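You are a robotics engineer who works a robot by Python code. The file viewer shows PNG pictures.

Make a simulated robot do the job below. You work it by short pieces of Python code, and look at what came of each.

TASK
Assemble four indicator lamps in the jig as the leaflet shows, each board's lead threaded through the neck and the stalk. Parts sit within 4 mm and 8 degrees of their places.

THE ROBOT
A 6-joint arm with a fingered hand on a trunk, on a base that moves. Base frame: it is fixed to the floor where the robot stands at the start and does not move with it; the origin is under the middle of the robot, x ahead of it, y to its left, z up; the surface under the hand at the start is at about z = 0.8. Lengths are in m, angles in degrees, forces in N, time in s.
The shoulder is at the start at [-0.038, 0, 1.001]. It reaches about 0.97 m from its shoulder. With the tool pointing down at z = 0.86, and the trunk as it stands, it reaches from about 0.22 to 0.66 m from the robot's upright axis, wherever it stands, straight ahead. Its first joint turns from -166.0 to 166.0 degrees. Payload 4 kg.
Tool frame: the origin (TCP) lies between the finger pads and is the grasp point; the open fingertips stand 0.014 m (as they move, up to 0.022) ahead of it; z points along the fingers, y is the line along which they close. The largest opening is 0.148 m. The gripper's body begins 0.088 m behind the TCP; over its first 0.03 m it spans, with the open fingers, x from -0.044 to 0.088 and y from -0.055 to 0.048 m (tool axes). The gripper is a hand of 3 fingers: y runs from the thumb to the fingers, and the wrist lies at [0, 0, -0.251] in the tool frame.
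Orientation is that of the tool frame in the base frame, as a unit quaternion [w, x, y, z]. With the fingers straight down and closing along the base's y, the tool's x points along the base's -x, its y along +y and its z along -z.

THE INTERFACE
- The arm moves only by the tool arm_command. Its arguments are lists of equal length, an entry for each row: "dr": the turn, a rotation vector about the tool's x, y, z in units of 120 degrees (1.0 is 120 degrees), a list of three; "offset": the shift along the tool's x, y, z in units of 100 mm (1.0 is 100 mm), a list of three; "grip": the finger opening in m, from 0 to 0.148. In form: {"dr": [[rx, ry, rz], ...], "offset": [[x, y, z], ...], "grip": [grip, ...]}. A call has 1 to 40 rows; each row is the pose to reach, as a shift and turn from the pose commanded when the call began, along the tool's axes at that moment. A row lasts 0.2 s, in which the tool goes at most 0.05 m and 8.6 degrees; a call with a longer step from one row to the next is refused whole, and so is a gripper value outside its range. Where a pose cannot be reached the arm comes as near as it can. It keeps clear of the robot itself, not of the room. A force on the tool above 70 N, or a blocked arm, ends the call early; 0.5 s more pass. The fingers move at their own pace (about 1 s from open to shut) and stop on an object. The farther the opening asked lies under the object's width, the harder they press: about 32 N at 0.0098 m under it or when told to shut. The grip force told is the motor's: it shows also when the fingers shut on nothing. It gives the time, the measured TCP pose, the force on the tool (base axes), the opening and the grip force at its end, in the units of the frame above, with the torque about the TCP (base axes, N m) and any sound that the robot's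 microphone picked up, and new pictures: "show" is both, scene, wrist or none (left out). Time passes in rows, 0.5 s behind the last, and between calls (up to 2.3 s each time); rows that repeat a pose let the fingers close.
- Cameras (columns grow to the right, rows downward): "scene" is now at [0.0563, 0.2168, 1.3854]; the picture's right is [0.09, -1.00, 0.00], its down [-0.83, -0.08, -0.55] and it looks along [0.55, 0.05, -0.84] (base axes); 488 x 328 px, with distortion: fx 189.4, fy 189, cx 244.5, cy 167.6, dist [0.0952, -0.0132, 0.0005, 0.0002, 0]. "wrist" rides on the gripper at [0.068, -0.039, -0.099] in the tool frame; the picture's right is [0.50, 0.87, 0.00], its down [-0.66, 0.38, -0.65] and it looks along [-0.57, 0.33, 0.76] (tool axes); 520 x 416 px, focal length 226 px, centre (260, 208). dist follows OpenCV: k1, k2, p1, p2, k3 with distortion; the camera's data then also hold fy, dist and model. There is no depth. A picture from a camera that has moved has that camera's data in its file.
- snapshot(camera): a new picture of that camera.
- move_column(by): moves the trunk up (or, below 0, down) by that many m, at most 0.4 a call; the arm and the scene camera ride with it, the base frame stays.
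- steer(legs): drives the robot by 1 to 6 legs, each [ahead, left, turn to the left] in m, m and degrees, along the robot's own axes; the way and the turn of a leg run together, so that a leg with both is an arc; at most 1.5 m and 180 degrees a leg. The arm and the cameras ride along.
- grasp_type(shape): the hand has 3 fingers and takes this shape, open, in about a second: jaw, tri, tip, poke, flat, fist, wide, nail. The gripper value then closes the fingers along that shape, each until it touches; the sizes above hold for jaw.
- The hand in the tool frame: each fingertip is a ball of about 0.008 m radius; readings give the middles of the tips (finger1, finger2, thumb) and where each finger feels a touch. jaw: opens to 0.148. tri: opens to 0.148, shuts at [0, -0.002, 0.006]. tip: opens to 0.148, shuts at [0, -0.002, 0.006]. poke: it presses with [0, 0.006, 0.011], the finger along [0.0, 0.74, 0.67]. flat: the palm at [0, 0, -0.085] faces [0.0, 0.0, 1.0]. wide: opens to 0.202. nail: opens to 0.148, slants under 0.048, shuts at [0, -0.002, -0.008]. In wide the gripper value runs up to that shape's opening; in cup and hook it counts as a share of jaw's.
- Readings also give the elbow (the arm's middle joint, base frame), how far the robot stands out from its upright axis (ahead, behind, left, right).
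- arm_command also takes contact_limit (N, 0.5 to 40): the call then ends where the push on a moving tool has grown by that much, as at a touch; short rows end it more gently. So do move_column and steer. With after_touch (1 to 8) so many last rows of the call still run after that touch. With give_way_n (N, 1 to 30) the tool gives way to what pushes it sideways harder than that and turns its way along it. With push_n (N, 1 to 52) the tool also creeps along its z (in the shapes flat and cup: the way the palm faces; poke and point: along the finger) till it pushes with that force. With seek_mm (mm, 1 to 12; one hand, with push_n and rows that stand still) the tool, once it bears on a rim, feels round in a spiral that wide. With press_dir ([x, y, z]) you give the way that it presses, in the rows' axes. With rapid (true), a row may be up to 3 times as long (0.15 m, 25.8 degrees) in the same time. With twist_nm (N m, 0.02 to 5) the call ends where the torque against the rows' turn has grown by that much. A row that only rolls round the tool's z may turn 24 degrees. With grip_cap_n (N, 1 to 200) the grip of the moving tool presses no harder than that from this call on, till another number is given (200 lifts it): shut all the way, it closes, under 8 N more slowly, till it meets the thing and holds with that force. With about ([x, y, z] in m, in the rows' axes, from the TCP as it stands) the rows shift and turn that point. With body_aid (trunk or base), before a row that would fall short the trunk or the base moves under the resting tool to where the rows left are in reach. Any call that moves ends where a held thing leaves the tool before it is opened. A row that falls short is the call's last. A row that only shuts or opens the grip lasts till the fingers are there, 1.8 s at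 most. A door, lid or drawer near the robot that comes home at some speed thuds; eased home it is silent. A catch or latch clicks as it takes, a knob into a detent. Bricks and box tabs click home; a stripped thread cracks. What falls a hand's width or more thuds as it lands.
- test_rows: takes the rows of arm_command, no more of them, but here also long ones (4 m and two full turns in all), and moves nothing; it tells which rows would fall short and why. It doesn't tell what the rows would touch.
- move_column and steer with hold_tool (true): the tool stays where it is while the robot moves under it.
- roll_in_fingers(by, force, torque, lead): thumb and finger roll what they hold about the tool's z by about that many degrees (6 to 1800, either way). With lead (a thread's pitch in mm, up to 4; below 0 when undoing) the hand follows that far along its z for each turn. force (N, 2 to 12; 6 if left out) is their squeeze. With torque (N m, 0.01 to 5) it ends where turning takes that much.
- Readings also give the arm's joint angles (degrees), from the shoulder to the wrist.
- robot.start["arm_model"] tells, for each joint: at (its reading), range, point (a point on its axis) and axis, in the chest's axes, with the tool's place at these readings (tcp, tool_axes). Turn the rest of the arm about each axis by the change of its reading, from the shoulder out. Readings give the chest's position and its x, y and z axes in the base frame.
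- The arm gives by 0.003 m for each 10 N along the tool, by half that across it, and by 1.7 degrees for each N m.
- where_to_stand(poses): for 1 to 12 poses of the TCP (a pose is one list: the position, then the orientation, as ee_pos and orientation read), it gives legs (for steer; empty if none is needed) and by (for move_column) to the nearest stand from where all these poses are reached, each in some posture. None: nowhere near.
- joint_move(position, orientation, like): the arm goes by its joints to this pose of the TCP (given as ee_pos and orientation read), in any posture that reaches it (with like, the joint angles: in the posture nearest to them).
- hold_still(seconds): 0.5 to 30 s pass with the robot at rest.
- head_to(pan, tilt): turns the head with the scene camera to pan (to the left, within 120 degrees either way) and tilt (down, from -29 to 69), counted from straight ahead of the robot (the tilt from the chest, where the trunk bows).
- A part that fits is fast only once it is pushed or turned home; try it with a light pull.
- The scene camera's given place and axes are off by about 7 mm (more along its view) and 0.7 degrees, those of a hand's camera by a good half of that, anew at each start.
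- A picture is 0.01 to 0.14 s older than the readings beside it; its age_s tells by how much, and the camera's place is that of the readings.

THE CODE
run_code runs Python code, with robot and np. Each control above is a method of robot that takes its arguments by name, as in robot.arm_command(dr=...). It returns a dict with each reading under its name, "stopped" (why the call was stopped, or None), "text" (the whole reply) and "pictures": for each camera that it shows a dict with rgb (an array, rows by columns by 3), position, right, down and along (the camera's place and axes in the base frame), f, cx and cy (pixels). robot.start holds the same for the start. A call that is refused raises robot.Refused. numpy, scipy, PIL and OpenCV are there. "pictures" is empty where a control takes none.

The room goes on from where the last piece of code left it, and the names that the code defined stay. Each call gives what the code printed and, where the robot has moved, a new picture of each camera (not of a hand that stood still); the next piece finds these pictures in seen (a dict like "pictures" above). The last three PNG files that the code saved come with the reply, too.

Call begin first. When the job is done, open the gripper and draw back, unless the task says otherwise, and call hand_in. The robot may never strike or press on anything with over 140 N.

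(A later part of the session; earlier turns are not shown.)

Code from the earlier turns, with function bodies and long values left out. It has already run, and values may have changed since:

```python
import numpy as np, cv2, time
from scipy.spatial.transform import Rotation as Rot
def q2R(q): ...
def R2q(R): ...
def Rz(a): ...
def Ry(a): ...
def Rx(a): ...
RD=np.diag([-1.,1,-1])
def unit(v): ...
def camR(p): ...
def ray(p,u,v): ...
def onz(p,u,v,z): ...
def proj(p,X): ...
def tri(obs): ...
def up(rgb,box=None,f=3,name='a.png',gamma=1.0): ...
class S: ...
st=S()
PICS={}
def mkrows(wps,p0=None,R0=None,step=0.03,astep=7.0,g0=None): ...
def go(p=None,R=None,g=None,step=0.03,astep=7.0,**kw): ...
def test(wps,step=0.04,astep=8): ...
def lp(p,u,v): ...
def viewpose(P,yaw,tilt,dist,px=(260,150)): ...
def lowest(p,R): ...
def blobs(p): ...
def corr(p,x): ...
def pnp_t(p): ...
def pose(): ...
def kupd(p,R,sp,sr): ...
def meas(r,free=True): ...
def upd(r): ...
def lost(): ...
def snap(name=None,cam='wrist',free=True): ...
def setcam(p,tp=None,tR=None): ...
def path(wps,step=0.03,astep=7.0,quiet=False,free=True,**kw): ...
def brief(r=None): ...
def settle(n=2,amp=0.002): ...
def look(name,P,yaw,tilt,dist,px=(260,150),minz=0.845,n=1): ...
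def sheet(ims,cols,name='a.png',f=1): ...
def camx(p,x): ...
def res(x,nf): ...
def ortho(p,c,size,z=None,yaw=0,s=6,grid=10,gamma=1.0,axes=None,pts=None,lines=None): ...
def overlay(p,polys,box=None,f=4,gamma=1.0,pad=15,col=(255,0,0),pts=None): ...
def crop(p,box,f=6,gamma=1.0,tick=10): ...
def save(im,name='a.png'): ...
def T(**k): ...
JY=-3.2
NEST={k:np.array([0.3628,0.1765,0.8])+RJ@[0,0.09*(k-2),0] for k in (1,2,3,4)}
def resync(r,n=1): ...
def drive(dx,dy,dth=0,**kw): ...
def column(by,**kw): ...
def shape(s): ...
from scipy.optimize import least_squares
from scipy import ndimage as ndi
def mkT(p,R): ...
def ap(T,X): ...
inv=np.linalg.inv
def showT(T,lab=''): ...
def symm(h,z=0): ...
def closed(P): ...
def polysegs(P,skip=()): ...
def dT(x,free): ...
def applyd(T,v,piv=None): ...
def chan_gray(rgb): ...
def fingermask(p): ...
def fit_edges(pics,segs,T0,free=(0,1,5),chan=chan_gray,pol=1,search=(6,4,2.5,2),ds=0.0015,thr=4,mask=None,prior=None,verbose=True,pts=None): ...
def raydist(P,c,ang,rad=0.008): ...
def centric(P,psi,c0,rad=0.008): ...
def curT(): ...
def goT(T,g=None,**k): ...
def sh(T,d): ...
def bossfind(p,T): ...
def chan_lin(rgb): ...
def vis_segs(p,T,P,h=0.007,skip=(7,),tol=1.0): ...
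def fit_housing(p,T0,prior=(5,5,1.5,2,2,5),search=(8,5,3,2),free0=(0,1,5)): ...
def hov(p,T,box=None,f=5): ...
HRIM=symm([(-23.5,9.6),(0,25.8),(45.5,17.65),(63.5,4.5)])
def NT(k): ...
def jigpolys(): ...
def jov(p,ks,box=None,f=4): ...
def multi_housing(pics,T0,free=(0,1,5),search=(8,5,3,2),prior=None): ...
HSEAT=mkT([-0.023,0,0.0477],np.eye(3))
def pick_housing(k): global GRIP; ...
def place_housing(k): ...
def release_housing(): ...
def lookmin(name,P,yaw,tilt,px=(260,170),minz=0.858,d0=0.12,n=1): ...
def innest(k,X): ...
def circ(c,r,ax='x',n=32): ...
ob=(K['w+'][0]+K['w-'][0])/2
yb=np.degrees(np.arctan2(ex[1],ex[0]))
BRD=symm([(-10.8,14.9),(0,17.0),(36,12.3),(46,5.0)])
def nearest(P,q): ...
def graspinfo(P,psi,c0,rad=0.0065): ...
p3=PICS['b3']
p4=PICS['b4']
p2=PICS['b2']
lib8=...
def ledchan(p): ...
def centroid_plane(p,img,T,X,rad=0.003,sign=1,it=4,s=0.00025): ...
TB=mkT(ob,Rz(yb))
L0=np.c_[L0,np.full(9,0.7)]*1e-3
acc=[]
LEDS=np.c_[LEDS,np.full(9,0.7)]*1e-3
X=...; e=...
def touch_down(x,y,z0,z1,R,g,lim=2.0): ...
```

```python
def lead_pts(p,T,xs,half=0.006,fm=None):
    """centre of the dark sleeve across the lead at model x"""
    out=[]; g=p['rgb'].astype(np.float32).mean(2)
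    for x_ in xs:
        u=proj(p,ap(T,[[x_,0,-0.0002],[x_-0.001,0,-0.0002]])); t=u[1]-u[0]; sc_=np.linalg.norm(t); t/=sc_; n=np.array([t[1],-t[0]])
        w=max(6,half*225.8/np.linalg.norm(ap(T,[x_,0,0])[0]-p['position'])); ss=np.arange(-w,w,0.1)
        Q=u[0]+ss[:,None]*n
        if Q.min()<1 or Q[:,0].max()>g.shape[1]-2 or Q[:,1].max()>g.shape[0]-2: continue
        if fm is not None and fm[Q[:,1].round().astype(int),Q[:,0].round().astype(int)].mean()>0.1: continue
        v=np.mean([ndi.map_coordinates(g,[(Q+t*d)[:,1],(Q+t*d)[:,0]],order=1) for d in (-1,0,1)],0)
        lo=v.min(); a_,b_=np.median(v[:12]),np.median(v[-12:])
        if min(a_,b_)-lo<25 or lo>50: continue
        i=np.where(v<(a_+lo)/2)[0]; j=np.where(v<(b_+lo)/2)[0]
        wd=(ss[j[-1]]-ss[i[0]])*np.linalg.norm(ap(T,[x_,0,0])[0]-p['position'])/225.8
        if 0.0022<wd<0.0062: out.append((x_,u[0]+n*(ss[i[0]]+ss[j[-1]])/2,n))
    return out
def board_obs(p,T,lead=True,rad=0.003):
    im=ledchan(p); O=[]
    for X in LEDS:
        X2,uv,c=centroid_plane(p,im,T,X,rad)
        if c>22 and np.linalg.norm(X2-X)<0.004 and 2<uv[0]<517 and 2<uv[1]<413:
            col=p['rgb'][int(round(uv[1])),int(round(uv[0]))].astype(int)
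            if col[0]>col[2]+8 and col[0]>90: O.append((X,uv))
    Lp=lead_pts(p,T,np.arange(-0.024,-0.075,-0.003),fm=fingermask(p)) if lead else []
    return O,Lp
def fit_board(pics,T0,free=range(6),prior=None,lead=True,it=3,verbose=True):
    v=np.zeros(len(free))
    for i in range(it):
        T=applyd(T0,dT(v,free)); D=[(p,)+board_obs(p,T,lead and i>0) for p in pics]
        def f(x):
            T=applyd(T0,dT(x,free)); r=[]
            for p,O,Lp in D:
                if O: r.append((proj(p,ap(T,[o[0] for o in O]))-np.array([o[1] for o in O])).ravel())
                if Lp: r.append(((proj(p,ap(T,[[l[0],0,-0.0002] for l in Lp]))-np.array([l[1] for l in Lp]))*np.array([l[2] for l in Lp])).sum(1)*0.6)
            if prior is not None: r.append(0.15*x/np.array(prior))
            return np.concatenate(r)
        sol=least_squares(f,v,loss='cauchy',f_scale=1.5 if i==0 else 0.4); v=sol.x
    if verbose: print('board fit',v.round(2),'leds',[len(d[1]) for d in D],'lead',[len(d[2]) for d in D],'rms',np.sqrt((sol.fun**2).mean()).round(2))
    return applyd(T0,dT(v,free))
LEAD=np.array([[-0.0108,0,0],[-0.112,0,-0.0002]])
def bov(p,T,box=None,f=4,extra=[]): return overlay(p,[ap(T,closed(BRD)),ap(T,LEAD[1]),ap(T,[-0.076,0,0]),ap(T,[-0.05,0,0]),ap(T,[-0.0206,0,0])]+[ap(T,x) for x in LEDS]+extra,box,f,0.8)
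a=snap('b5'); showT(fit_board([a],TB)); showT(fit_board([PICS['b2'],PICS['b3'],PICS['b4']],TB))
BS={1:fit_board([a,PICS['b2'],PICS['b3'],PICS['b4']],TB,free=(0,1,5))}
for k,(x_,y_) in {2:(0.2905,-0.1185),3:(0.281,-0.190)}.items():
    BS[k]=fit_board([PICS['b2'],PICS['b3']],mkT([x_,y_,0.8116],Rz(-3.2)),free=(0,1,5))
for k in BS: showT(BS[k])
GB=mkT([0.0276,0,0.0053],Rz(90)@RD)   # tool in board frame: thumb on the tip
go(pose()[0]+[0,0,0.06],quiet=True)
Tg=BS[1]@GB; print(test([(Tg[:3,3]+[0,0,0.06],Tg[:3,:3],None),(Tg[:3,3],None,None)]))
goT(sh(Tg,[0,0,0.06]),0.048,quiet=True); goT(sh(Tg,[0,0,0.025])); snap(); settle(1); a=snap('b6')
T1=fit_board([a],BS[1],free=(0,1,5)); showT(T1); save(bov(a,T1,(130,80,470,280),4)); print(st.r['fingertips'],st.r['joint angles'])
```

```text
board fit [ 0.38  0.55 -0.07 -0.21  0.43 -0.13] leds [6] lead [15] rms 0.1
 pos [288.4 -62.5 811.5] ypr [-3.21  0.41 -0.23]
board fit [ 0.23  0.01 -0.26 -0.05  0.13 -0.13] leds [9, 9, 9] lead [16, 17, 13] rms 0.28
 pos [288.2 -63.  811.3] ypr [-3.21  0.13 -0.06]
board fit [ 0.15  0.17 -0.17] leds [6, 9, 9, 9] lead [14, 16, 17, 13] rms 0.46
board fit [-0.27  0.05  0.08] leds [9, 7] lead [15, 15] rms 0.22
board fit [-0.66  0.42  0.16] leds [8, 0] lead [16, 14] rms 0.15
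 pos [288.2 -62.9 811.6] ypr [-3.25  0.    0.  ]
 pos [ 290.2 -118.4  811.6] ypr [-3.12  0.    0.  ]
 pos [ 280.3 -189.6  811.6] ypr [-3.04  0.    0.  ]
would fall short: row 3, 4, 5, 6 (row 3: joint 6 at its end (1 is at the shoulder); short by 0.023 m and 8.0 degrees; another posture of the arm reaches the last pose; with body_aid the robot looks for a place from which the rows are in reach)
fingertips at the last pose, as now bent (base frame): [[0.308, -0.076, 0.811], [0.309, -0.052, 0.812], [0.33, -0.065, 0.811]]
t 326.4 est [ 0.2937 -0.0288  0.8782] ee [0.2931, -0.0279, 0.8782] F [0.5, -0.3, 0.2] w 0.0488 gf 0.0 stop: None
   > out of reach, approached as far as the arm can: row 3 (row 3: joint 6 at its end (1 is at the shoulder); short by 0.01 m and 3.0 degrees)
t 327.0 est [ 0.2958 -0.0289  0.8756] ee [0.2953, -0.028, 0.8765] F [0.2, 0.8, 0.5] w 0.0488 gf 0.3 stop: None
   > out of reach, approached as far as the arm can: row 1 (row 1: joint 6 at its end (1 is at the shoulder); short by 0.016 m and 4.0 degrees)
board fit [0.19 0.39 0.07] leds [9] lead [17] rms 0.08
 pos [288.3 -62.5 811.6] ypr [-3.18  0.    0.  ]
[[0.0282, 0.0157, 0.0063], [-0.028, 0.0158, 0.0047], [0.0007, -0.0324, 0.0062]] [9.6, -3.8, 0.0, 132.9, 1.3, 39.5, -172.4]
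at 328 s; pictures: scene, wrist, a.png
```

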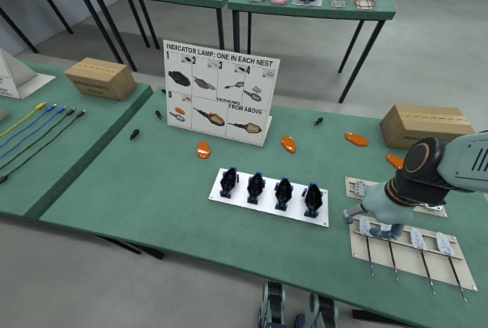

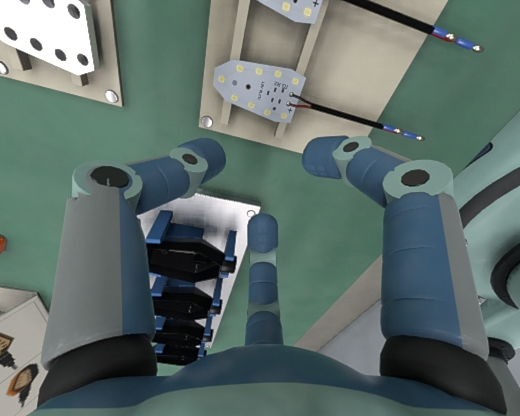

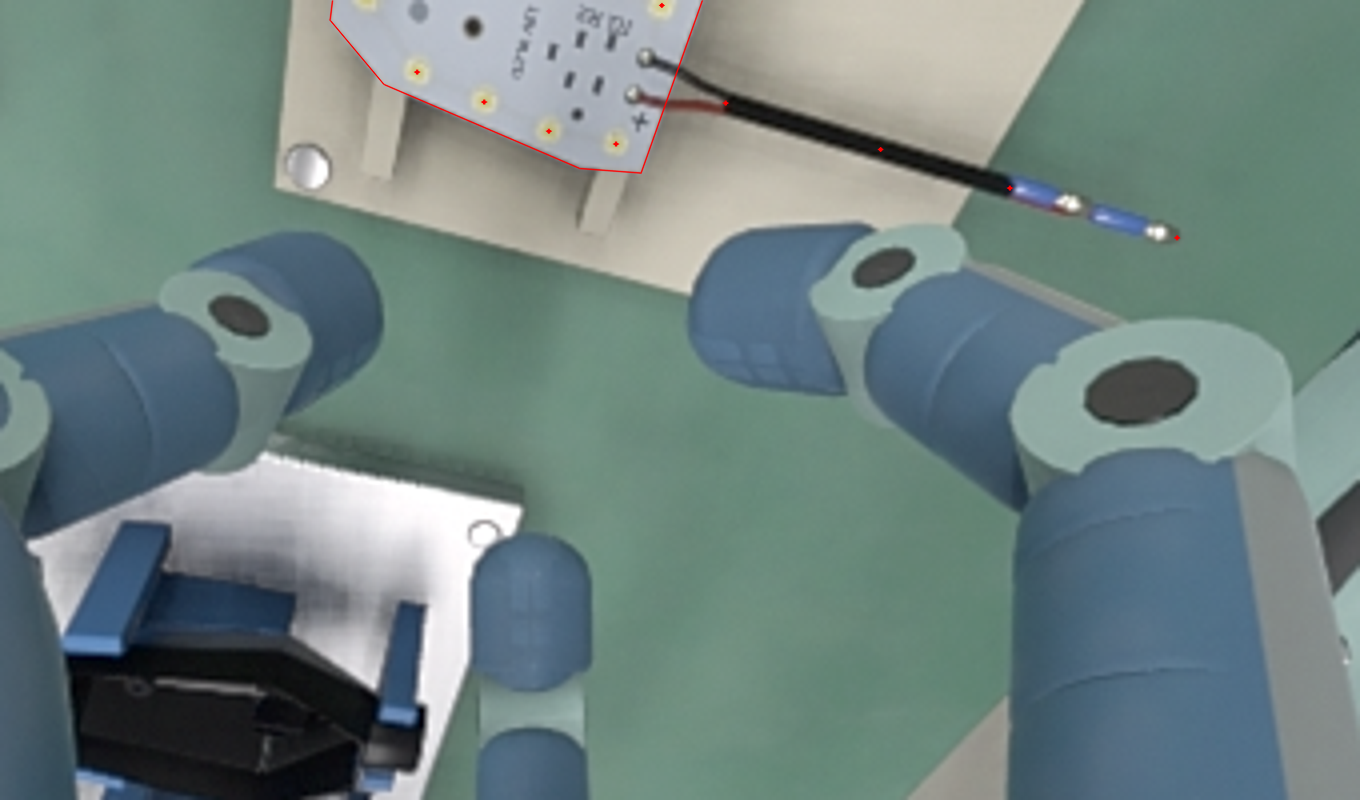

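```python
_path=path
def path(wps,step=0.03,astep=7.0,check=True,**kw):
    if check:
        t=robot.test_rows(**mkrows(wps,step=step,astep=astep))['text']
        if not t.startswith('every'): raise RuntimeError(t)
    return _path(wps,step=step,astep=astep,**kw)
go([0.32,-0.03,0.90],Rz(30)@RD)
go([0.32,-0.05,0.90],Rz(-60)@RD,quiet=True)
GB=mkT([0.0276,0,0.0053],Rz(-150)@RD)   # finger1 on the tip
Tg=BS[1]@GB
goT(sh(Tg,[0,0,0.06]),0.048,quiet=True); goT(sh(Tg,[0,0,0.022])); snap(); settle(1); a=snap('b6')
T1=fit_board([a],BS[1],free=(0,1,5)); showT(T1); save(bov(a,T1,(60,80,400,280),4)); print(st.r['fingertips'],st.r['joint angles'])
```

```text
t 329.8 est [ 0.3196 -0.0299  0.9   ] ee [0.3189, -0.0297, 0.9001] F [0.5, -0.1, 0.6] w 0.0488 gf 0.0 stop: None
t 336.8 est [ 0.316  -0.0641  0.8391] ee [0.3163, -0.0636, 0.8393] F [-0.5, 0.1, 0.3] w 0.0488 gf 0.1 stop: None
board fit [ 0.89 -0.39  0.29] leds [8] lead [17] rms 0.1
 pos [289.  -63.3 811.6] ypr [-2.97  0.    0.  ]
[[0.0282, 0.0157, 0.0063], [-0.028, 0.0158, 0.0047], [0.0007, -0.0324, 0.0062]] [15.4, 4.5, 0.0, 129.8, 5.1, 35.1, 43.8]
at 338 s; pictures: scene, wrist, a.png
```

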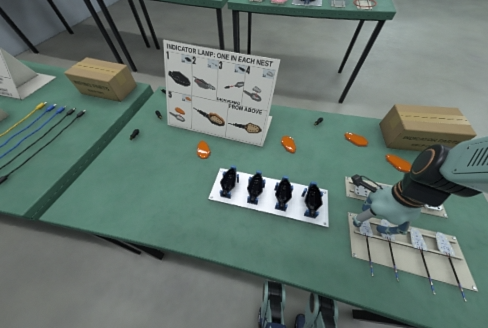

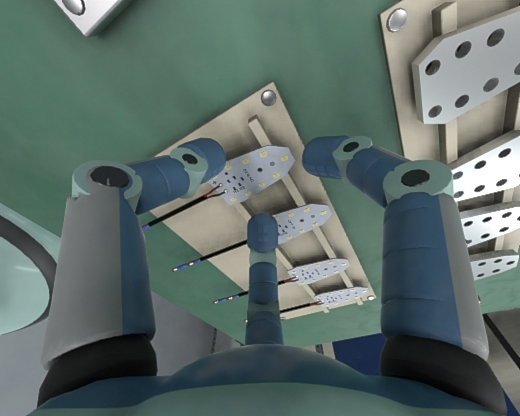

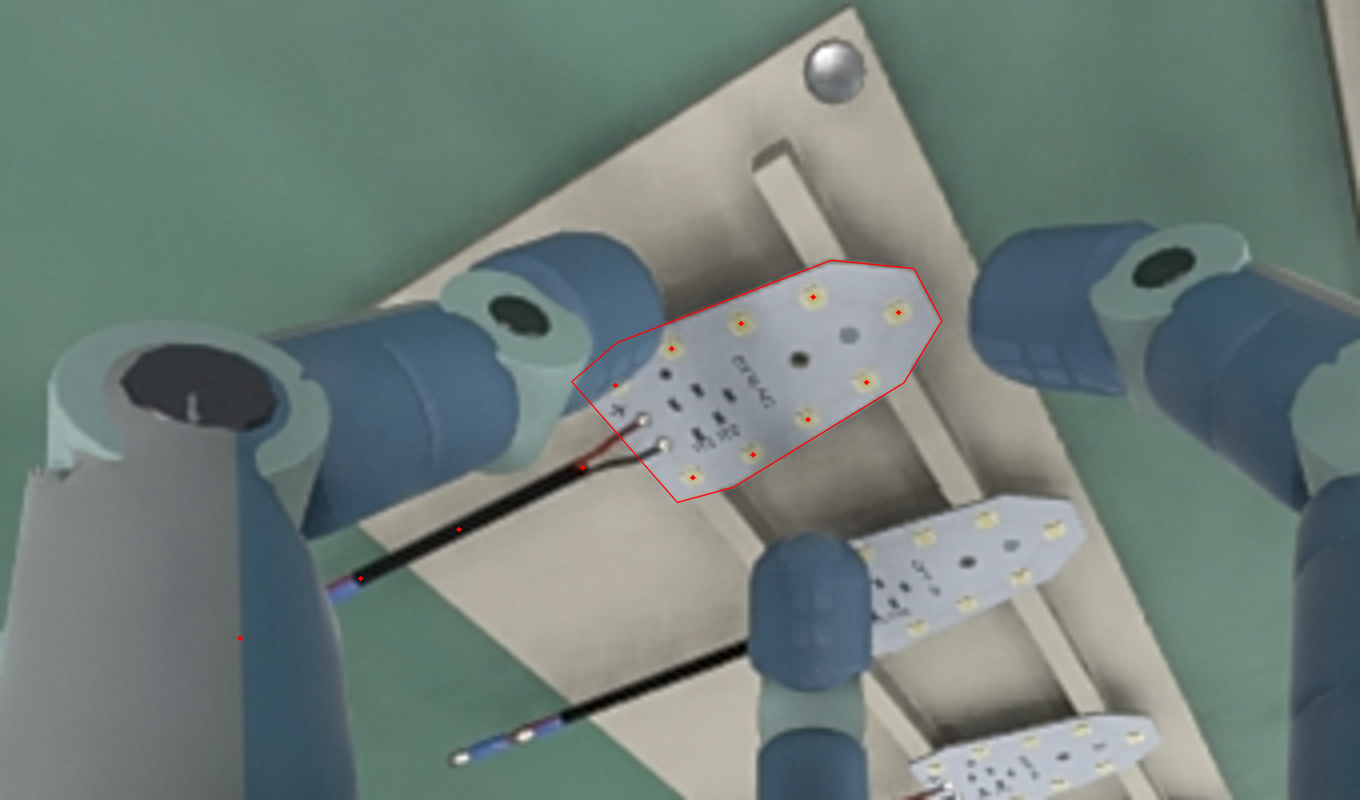

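```python
BS[1]=mkT((BS[1][:3,3]+T1[:3,3])/2,Rz(-3.15)); Tg=BS[1]@GB
r=goT(Tg,step=0.005,contact_limit=4); a=snap('b7')
Tref=fit_board([a],BS[1]); showT(Tref,'before')
r=go(g=0.0,grip_cap_n=5); print(r['fingertips']); b=snap('b8')
T2=fit_board([b],Tref); showT(T2,'gripped')
sheet([bov(a,Tref,(120,120,380,280),3.5),bov(b,T2,(120,120,380,280),3.5)],2)
```

```text
t 339.7 est [ 0.3159 -0.064   0.8193] ee [0.3159, -0.064, 0.8194] F [-0.5, 0.4, 2.5] w 0.0488 gf 0.1 stop: stopped in row 5: the force on the tool changed by as much as was asked; the commanded pose now lies on the row's line, as far along as the tool got
   > touch: [-, [-0.0262, 0.0161, 0.015], -]
   > stopped in row 5: the force on the tool changed by as much as was asked; the commanded pose now lies on the row's line, as far along as the tool got
board fit [-0.28  0.32 -0.48  0.23  0.48 -0.07] leds [9] lead [15] rms 0.07
before pos [288.3 -62.7 811.1] ypr [-3.22  0.49  0.2 ]
t 341.2 est [ 0.3155 -0.0634  0.819 ] ee [0.3161, -0.064, 0.819] F [-0.4, 0.4, 0.8] w 0.0347 gf 3.5 stop: None
   > mean force: [-0.05, -0.03, 1.48]
   > touch: [[0.0139, 0.0073, 0.0047], [-0.0181, 0.0079, 0.0062], [-0.0035, -0.0193, 0.006]]
[[0.0198, 0.0118, 0.0051], [-0.0213, 0.0124, 0.0046], [0.0002, -0.0236, 0.0048]]
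board fit [-2.54  0.15  0.34  0.2  -0.26  0.28] leds [7] lead [11] rms 0.04
gripped pos [285.8 -62.6 811.5] ypr [-2.93  0.24  0.41]
at 341 s; pictures: scene, wrist, a.png
```

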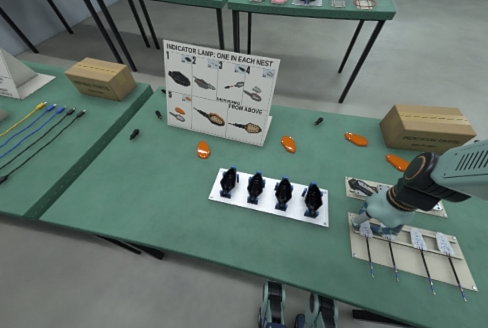

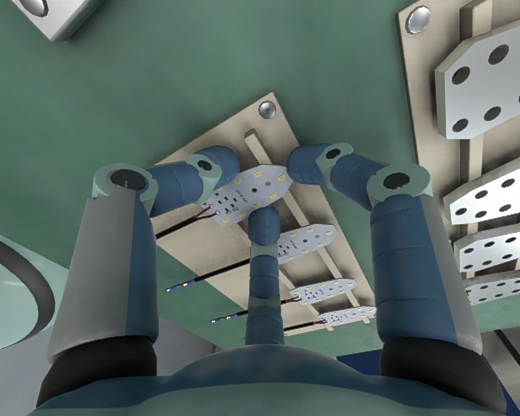

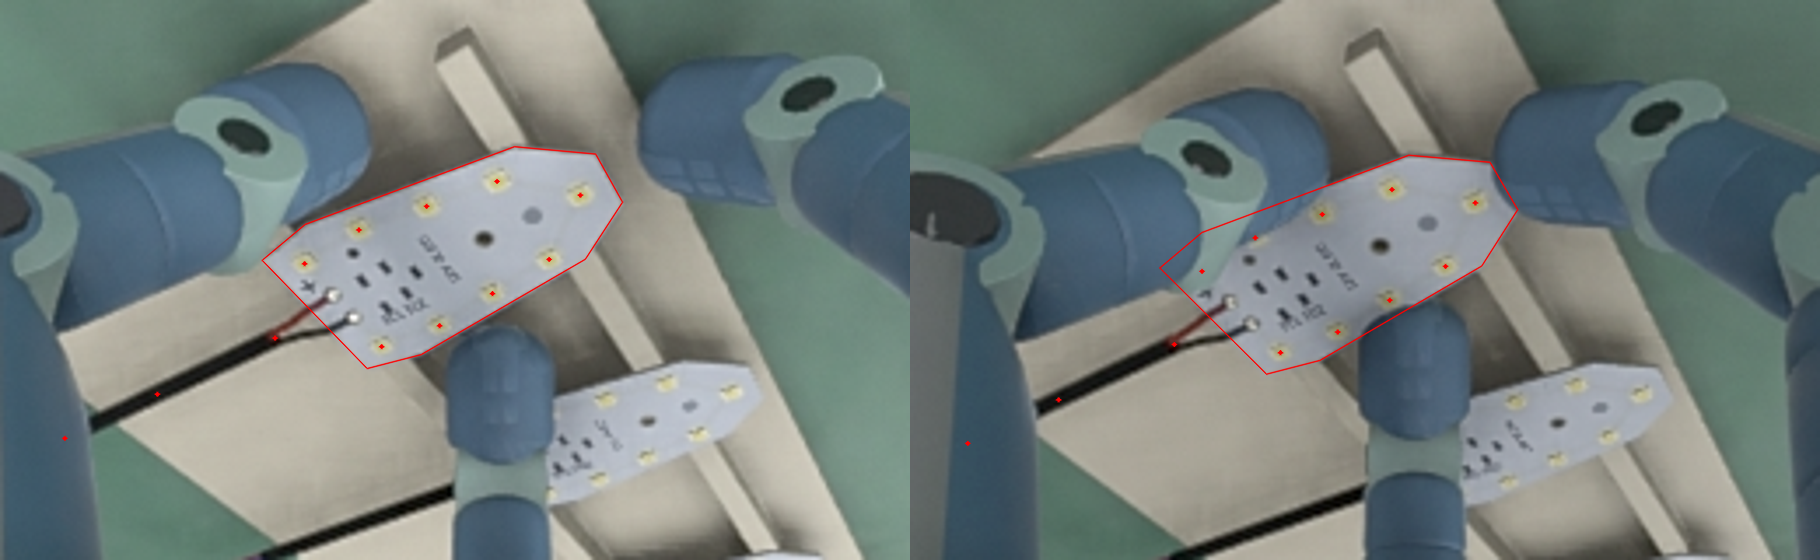

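```python
G0=inv(T2)@curT(); showT(G0,'tool in board')
p,R=pose(); go(p+[0,0,0.02],step=0.004)
def inhand_board(G,verbose=True):
    a=snap(); T=fit_board([a],curT()@inv(G),verbose=verbose); G2=inv(T)@curT()
    if verbose: showT(G2,'tool in board'); print('   lead tip in tool',(ap(inv(G2),LEAD[1])[0]*1e3).round(1))
    return a,T,G2
print('   lead tip in tool',(ap(inv(G0),LEAD[1])[0]*1e3).round(1))
a,T3,G1=inhand_board(G0)
brief(upd(robot.hold_still(seconds=8)))
b,T4,G2=inhand_board(G1)
sheet([bov(a,T3,(120,120,380,280),3.5),bov(b,T4,(120,120,380,280),3.5)],2)
```

```text
tool in board pos [29.7  0.8  7.7] ypr [ 29.63   0.08 179.57]
t 342.7 est [ 0.3157 -0.0638  0.8389] ee [0.316, -0.0646, 0.8386] F [0.1, 0.3, -0.7] w 0.0344 gf 4.0 stop: None
   > touch: [[0.0137, 0.0081, 0.0047], [-0.0187, 0.0056, 0.0047], [-0.0041, -0.0186, 0.0047]]
   lead tip in tool [-123.5  -69.4    7.5]
board fit [-0.25  0.42 -0.39  0.2  -0.23 -0.86] leds [7] lead [11] rms 0.06
tool in board pos [30.   0.8  7.9] ypr [ 30.49   0.38 179.5 ]
   lead tip in tool [-122.7  -71.4    8.3]
t 350.7 est [ 0.3155 -0.0639  0.8388] ee [0.3163, -0.0645, 0.8383] F [0.0, -0.2, 0.0] w 0.0344 gf 3.5 stop: None
   > mean force: [-0.11, 0.0, -0.06]
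   > touch: [[0.0137, 0.0085, 0.0052], [-0.0192, 0.0057, 0.0056], [-0.0042, -0.0188, 0.0044]]
board fit [ 0.03 -0.11  0.02  0.02  0.23  0.24] leds [7] lead [11] rms 0.05
tool in board pos [29.9  0.8  8. ] ypr [ 30.25   0.18 179.38]
   lead tip in tool [-123.   -70.9    7.9]
at 351 s; pictures: scene, wrist, a.png
```

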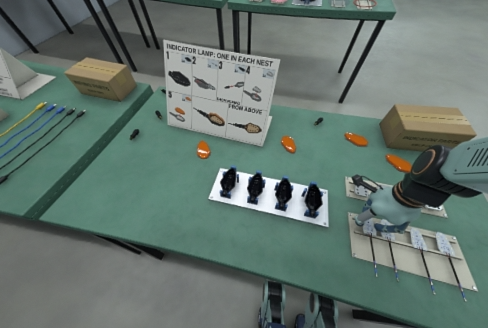

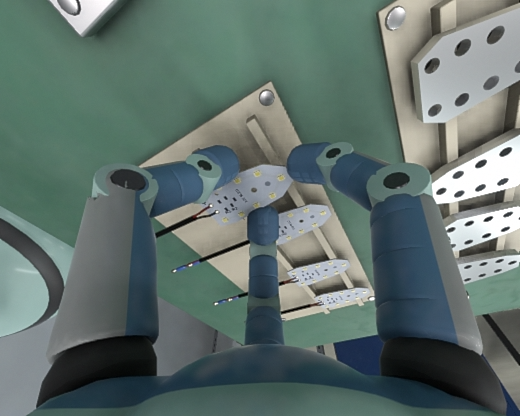

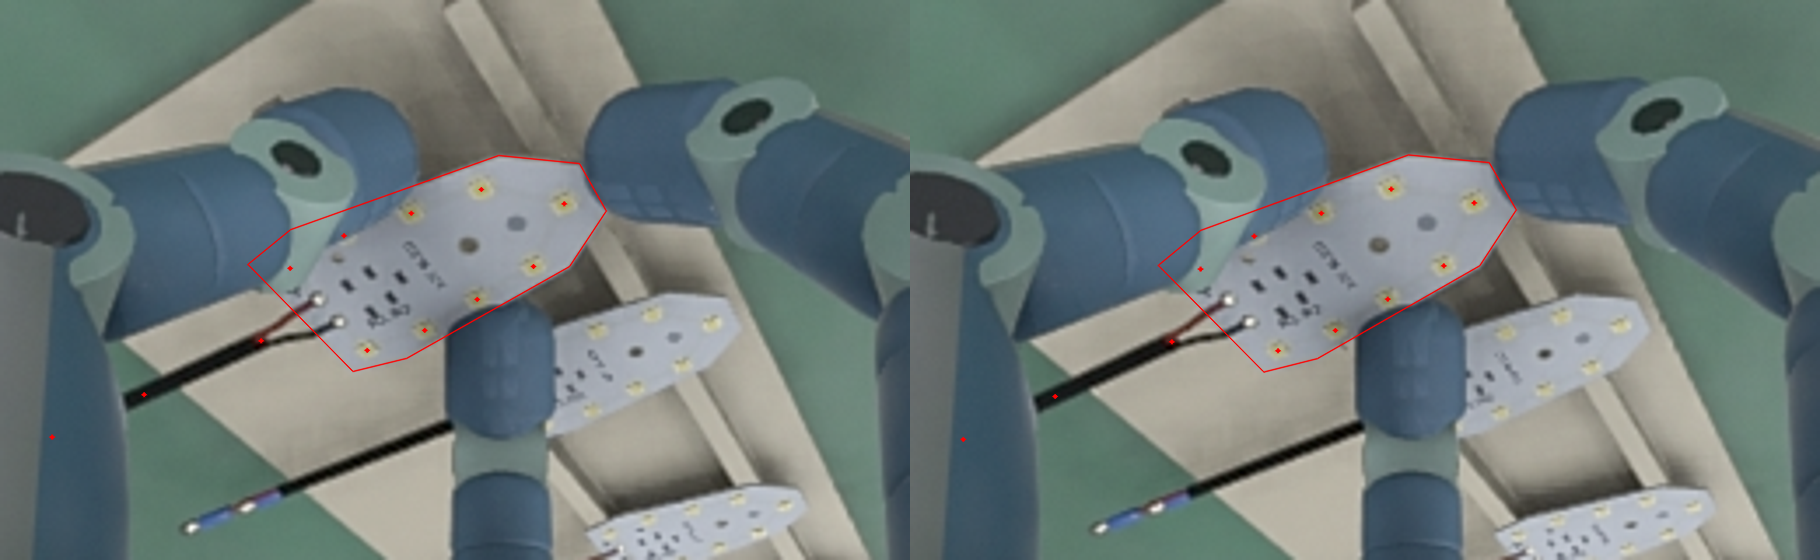

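```python
GRIP=G2
PM={k:np.array([-0.0523,0,0.0377]) for k in (1,2,3,4)}; PM[1][1]=-0.0003
def BT(k,s,th,dz=0,dy=0):
    R=Ry(-th); return NT(k)@mkT(PM[k]+[0,dy*1e-3,dz*1e-3]+R@[s*1e-3,0,0.0002],R)
def toolT(k,s,th,dz=0,dy=0): return BT(k,s,th,dz,dy)@GRIP
def wp(T,g=None): return (T[:3,3],T[:3,:3],g)
def hpolys(k):
    Th=NT(k)@HSEAT
    return [ap(Th,closed(HRIM)),ap(NT(k),circ([-0.0447,PM[k][1],0.0377],0.005)),ap(NT(k),circ([-0.0597,PM[k][1],0.0377],0.0084))]
p,R=pose(); go(p+[0,0,0.08],step=0.015,quiet=True)
Tg=toolT(1,140,12,-1.5)
path([wp(sh(Tg,[0,0,0.05]))],step=0.02,astep=4); snap(); settle(1)
goT(sh(Tg,[0,0,0.015]),step=0.01); a,T1,G=inhand_board(GRIP); PICS['i1']=a
save(overlay(a,[ap(NT(k),closed(q)) for k in (1,2) for q in jigpolys()[1:]]+hpolys(1)+hpolys(2)+[ap(T1,LEAD)],(0,100,400,340),4,0.7))
```

```text
t 355.1 est [0.4696 0.0812 0.9288] ee [0.4694, 0.0814, 0.9283] F [-0.8, -0.1, -0.2] w 0.0344 gf 3.4 stop: None
   > touch: [[0.0143, 0.0079, 0.0054], [-0.0178, 0.006, 0.0054], [-0.004, -0.0189, 0.0058]]
t 357.4 est [0.4702 0.0806 0.8948] ee [0.4714, 0.0793, 0.8957] F [-0.6, 0.2, 0.0] w 0.0344 gf 3.3 stop: None
   > touch: [[0.0144, 0.0076, 0.0058], [-0.0177, 0.0056, 0.0046], [-0.0044, -0.0194, 0.0044]]
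board fit [-0.03  0.03  0.01 -0.25 -0.34  0.11] leds [7] lead [0] rms 0.06
tool in board pos [30.   0.7  7.8] ypr [ 30.09   0.39 179.73]
   lead tip in tool [-123.2  -70.6    8.6]
at 357 s; pictures: scene, wrist, a.png
```

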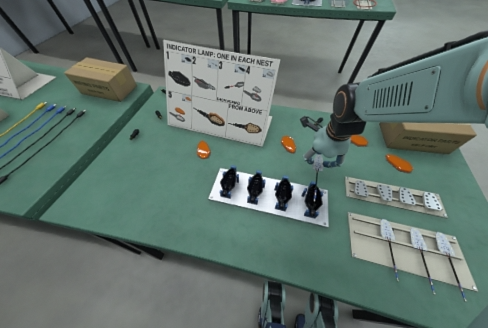

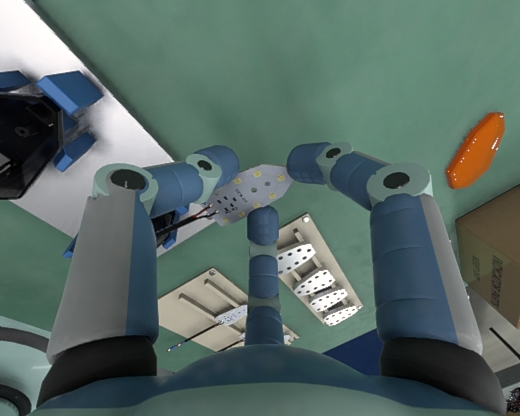

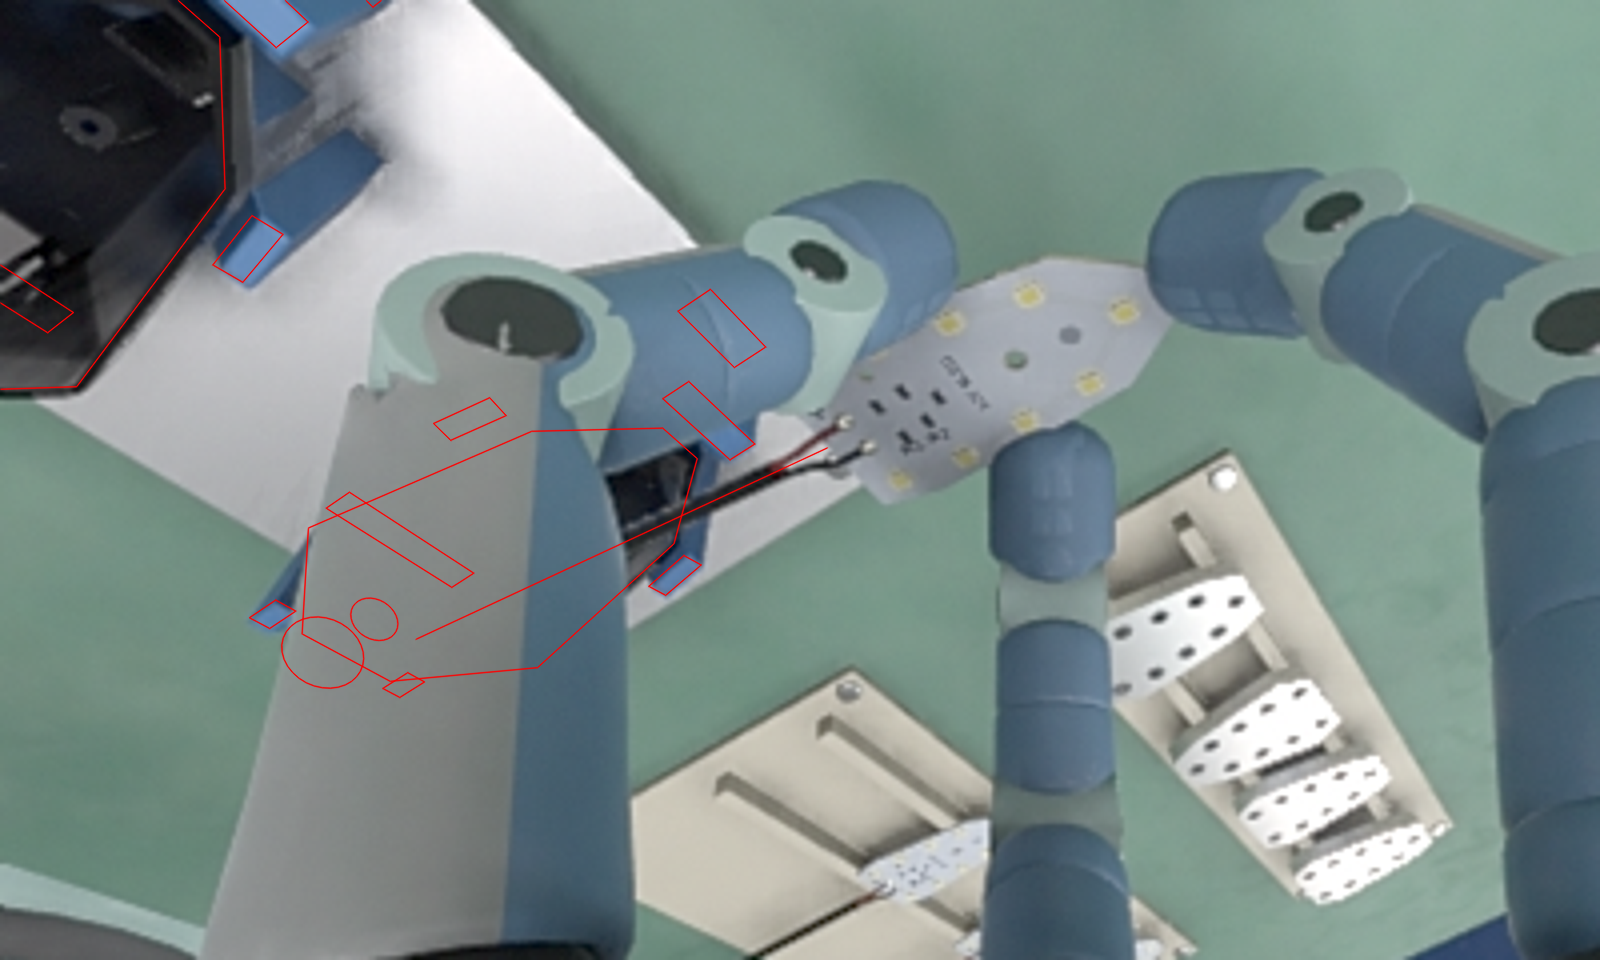

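```python
GRIP=mkT((G[:3,3]+G2[:3,3])/2,Rot.from_matrix([G[:3,:3],G2[:3,:3]]).mean().as_matrix())
PM[1][1]=-0.0005
goT(toolT(1,135,12,-1.0),step=0.005,contact_limit=2.5,quiet=True); snap(); settle(2)
for s_,dz in ((121,-1.2),(113,-0.6),(105,0),(95,0)):
    r=goT(toolT(1,s_,12,dz),step=0.002,contact_limit=2.5,quiet=True); print(s_,r['contact_force'],r['stopped'])
    a,T1,G=inhand_board(GRIP)
    if r['stopped']: break
save(overlay(a,[ap(NT(k),closed(q)) for k in (1,2) for q in jigpolys()[1:]]+hpolys(1)+hpolys(2)+[ap(T1,LEAD)],(0,100,400,340),4,0.7))
r=robot.head_to(pan=-20,tilt=60); s1=r['pictures']['scene']; u,v=proj(s1,NEST[1])[0].astype(int); save(crop(s1,(u-50,v-60,u+50,v+60),8,0.7),'b.png')
```

```text
121 [0.8, 0.3, -0.9] None
board fit [-0.02  0.08  0.04 -0.04 -0.25  0.03] leds [7] lead [0] rms 0.06
tool in board pos [30.   0.7  7.8] ypr [ 30.13   0.49 179.69]
   lead tip in tool [-123.1  -70.8    8.7]
113 [0.5, 0.6, -0.6] None
board fit [-0.03  0.01 -0.04 -0.12 -0.2   0.03] leds [7] lead [0] rms 0.05
tool in board pos [30.   0.7  7.9] ypr [ 30.12   0.42 179.74]
   lead tip in tool [-123.2  -70.7    8.7]
105 [0.3, 0.0, 0.7] None
board fit [-0.01  0.07  0.04 -0.   -0.22  0.03] leds [7] lead [0] rms 0.05
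tool in board pos [30.   0.7  7.8] ypr [ 30.14   0.49 179.65]
   lead tip in tool [-123.1  -70.8    8.6]
95 [-0.4, 0.1, 0.3] None
board fit [-0.03  0.02 -0.05 -0.08 -0.22  0.  ] leds [7] lead [0] rms 0.05
tool in board pos [30.   0.7  7.9] ypr [ 30.15   0.45 179.72]
   lead tip in tool [-123.1  -70.8    8.7]
at 368 s; pictures: scene, wrist, a.png, b.png
```

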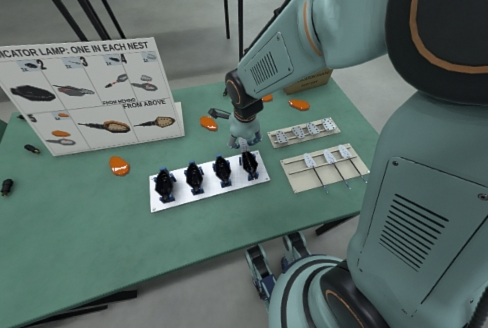

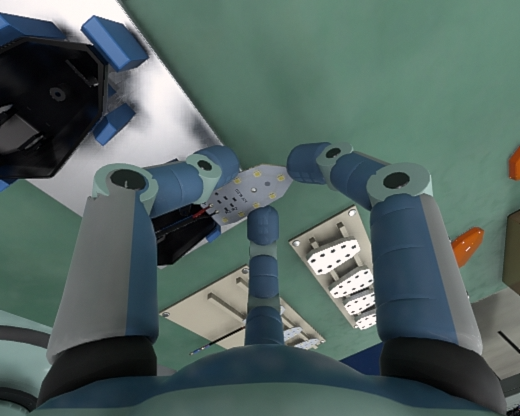

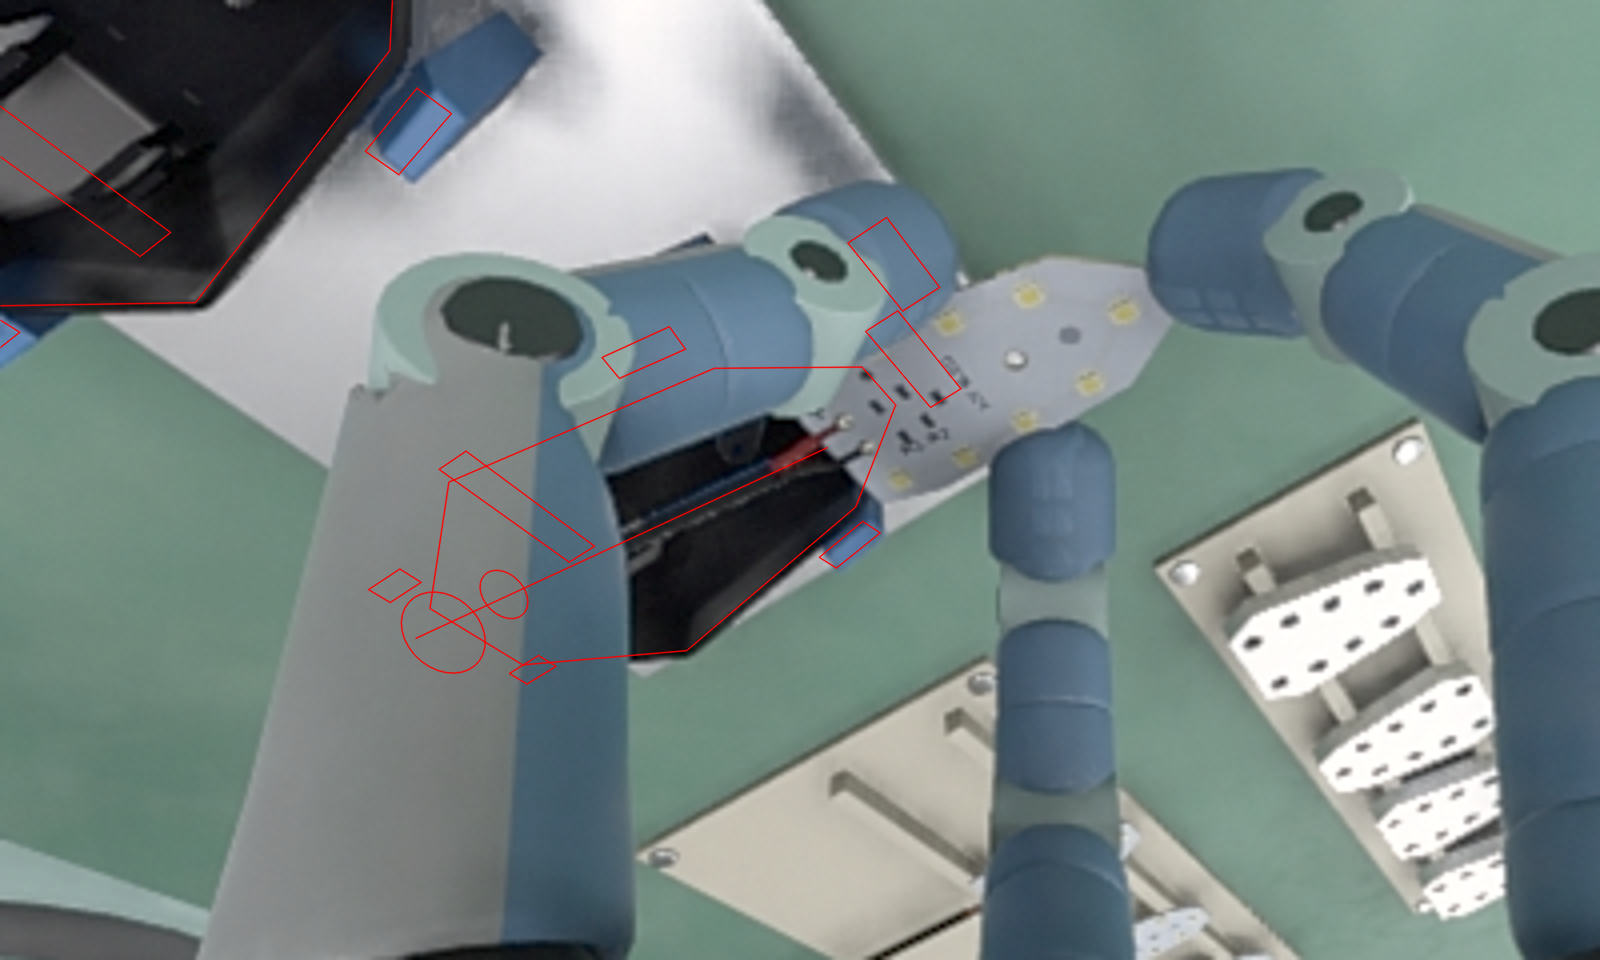

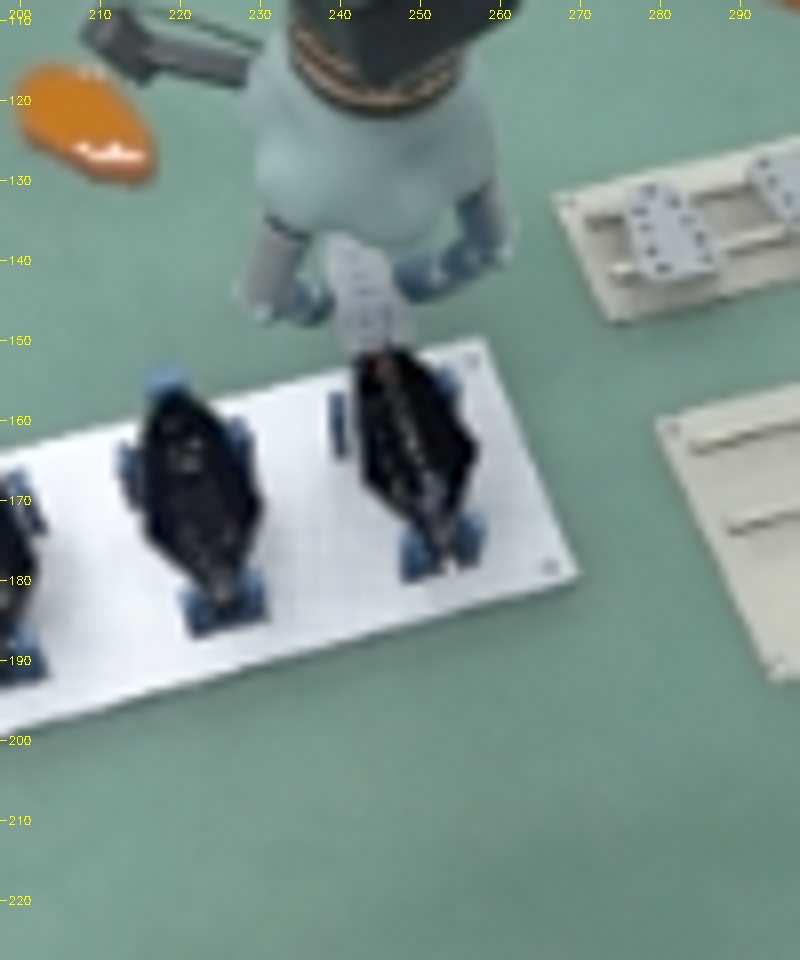

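```python
lib9=r'''
from scipy.spatial import ConvexHull
def prism(base,z0,z1,top=None):
    b=np.array(base,float); t=b if top is None else np.array(top,float)
    V=[np.c_[b,np.full(len(b),z0)]]
    if top is not None: V.append(np.c_[b,np.full(len(b),z1-3.5)])
    V.append(np.c_[t,np.full(len(t),z1)]); return np.vstack(V)*1e-3
def rect(x0,x1,y0,y1): return [(x0,y0),(x1,y0),(x1,y1),(x0,y1)]
ZP=8.0
JS=[prism(rect(41.6,50.8,-9,9),ZP,46.8,rect(44.6,50.8,-9,9))]
for s_ in (1,-1):
    JS.append(prism(rect(-55,-47.2,9.4*s_,16.8*s_),ZP,43,rect(-55,-47.2,12.4*s_,16.8*s_)))
    JS.append(prism([(8.9,21.0*s_),(20.4,18.9*s_),(21.7,26.3*s_),(10.2,28.3*s_)],ZP,46.2,[(9.4,24*s_),(20.9,21.9*s_),(21.7,26.3*s_),(10.2,28.3*s_)]))
JS.append(prism(rect(-55,-47.2,-16.8,16.8),ZP,29.1))
PLATE=np.c_[np.array(rect(-70.6,55.2,-143.2,234.5)),np.full(4,ZP)]*1e-3   # in nest 2
def jig_obs(p,sr=3.0,ks=(1,2,3,4)):
    rgb=cv2.GaussianBlur(p['rgb'].astype(np.float32),(0,0),0.5); out=[]
    def seg(A,B,cen,kind):
        u=proj(p,[A,B]); L=np.linalg.norm(u[1]-u[0])
        if L<4 or L>3000: return
        n_=int(min(L/2.5,150 if kind else 40))+1; ts=(np.arange(n_)+0.5)/n_; X=A+(B-A)*ts[:,None]
        X=X[((X-p['position'])@p['along'])>0.03]
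        if not len(X): return
        U=proj(p,X); t=unit(proj(p,X[0]+(B-A)*1e-3)[0]-U[0]); n=np.array([t[1],-t[0]]); n*=np.sign(n@(U[0]-cen(X[0])))
        ok=(U[:,0]>sr+5)&(U[:,1]>sr+5)&(U[:,0]<514-sr)&(U[:,1]<410-sr); X=X[ok];U=U[ok]
        if not len(X): return
        ss=np.arange(-sr-2.5,sr+2.51,0.125); Q=U[:,None]+ss[None,:,None]*n
        V=np.stack([ndi.map_coordinates(rgb[...,c],[Q[...,1],Q[...,0]],order=1) for c in range(3)],-1)
        R=V[...,0]; gr=(R[:,12:]-R[:,:-12])*(-1 if kind else 1); gr=gr[:,14:-14]; j=gr.argmax(1)+20
        for i in range(len(X)):
            if j[i]<=20 or j[i]>=len(ss)-21: continue
            a,b=V[i,j[i]-16],V[i,j[i]+16]
            white=lambda c:c[0]>105 and abs(c[0]-c[1])<0.08*c[1] and c[2]<1.25*c[0]
            if kind: good=white(a) and b[1]>b[0]*1.15 and b[1]>b[2] and a[0]-b[0]>30
            else: good=white(b) and a[2]>a[0]*1.7 and a[2]>45 and b[0]-a[0]>40
            if not good: continue
            r=(R[i,j[i]-16:j[i]+17]-a[0])/(b[0]-a[0]); e=ss[j[i]-16]+(1-np.clip(r,0,1)).mean()*4
            out.append((X[i],U[i]+e*n,n,0.4 if kind else 1.0))
    for k in ks:
        for S in JS:
            W=ap(NT(k),S)
            if ((W-p['position'])@p['along']).min()<0.03: continue
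            u=proj(p,W); h=ConvexHull(u).vertices; c=u.mean(0)
            for i in range(len(h)): seg(W[h[i]],W[h[(i+1)%len(h)]],lambda X:c,0)
    W=ap(NT(2),PLATE)
    for i in range(4):
        A,B=W[i],W[(i+1)%4]; no=np.cross(unit(B-A),[0,0,1.])
        if (p['position']-A)@no<0.01: seg(A,B,lambda X:proj(p,X-no*0.003)[0],1)
    return out
def jig_fix(p,apply=True,verbose=True,sp=1.5,srot=0.08,update=False):
    """correct the picture's tool pose so that the jig fits"""
    q=dict(p); tp,tR=p['tp'].copy(),p['tR'].copy(); v=np.zeros(6)
    mk=lambda x:setcam(q,tp+x[:3]*1e-3,Rot.from_rotvec(x[3:],degrees=True).as_matrix()@tR)
    for sr in (5,3,2):
        O=jig_obs(mk(v),sr)
        if len(O)<15: print('jig_fix: too few edges',len(O)); return None
        X,U,N,Wt=[np.array(c) for c in zip(*O)]
        f=lambda x:np.r_[((proj(mk(x),X)-U)*N).sum(1)*Wt,x[:3]/sp,x[3:]/srot*0.7]
        sol=least_squares(f,v,loss='soft_l1',f_scale=0.4); v=sol.x
    sd=np.sqrt(np.diag(inv(sol.jac.T@sol.jac)))
    if verbose: print('jig_fix',v.round(2),'n',len(O),'med',np.median(np.abs(sol.fun)).round(2),'sd',sd[:3].round(2))
    if apply: mk(v); setcam(p,q['tp'],q['tR'])
    if update: st.p=q['tp'].copy(); st.R=q['tR'].copy(); st.vp=0.04; st.vr=0.002
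    return v
'''
open('lib9.py','w').write(lib9); exec(lib9)
for k in ('j1','j2','j3','j4','j5','p5','p6','n1a','n1b','k1','k2','k3','i1'):
    print(k,end=' '); jig_fix(PICS[k],apply=False)
a=snap(); jig_fix(a)
save(overlay(a,[ap(NT(k),closed(q)) for k in (1,2) for q in jigpolys()[1:]]+hpolys(1)+hpolys(2)+[o[0][None] for o in jig_obs(a)],(0,0,400,300),4,0.7))
```

```text
j1 jig_fix [-0.25 -0.54  0.4   0.02 -0.02 -0.1 ] n 674 med 0.16 sd [0.21 0.2  0.29]
j2 jig_fix [-0.21 -0.35  0.77  0.21  0.42  0.04] n 416 med 0.21 sd [0.24 0.23 0.27]
j3 jig_fix [ 0.13  0.05 -0.45  0.01 -0.07  0.06] n 400 med 0.11 sd [0.26 0.16 0.3 ]
j4 jig_fix [-0.14 -0.21  1.29  0.01  0.02  0.02] n 655 med 0.2 sd [0.23 0.21 0.29]
j5 jig_fix [-0.96 -0.5  -0.03  0.04 -0.3  -0.14] n 392 med 0.15 sd [0.36 0.17 0.31]
p5 jig_fix [ 1.05  0.1  -0.13  0.08  0.21 -0.  ] n 454 med 0.22 sd [0.42 0.34 0.49]
p6 jig_fix [ 1.15 -0.17  0.76  0.28  0.08  0.14] n 297 med 0.29 sd [0.12 0.14 0.29]
n1a jig_fix [ 0.35 -0.12 -0.1   0.14 -0.12 -0.15] n 543 med 0.13 sd [0.37 0.32 0.42]
n1b jig_fix [ 0.57  0.46 -0.61 -0.02  0.    0.  ] n 177 med 0.21 sd [0.18 0.17 0.39]
k1 jig_fix [-0.84 -0.54  0.77  0.26  0.03  0.01] n 171 med 0.14 sd [0.28 0.27 0.39]
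k2 jig_fix [-0.56 -0.29 -0.02  0.08  0.01 -0.08] n 295 med 0.08 sd [0.14 0.22 0.33]
k3 jig_fix [-0.36 -0.02  0.75  0.03 -0.24  0.07] n 223 med 0.16 sd [0.22 0.2  0.31]
i1 jig_fix [ 0.85  1.05  0.57  0.02 -0.05 -0.01] n 128 med 0.24 sd [0.35 0.25 0.58]
jig_fix [0.19 1.71 0.39 0.06 0.01 0.04] n 107 med 0.29 sd [0.26 0.21 0.47]
at 368 s; pictures: a.png
```

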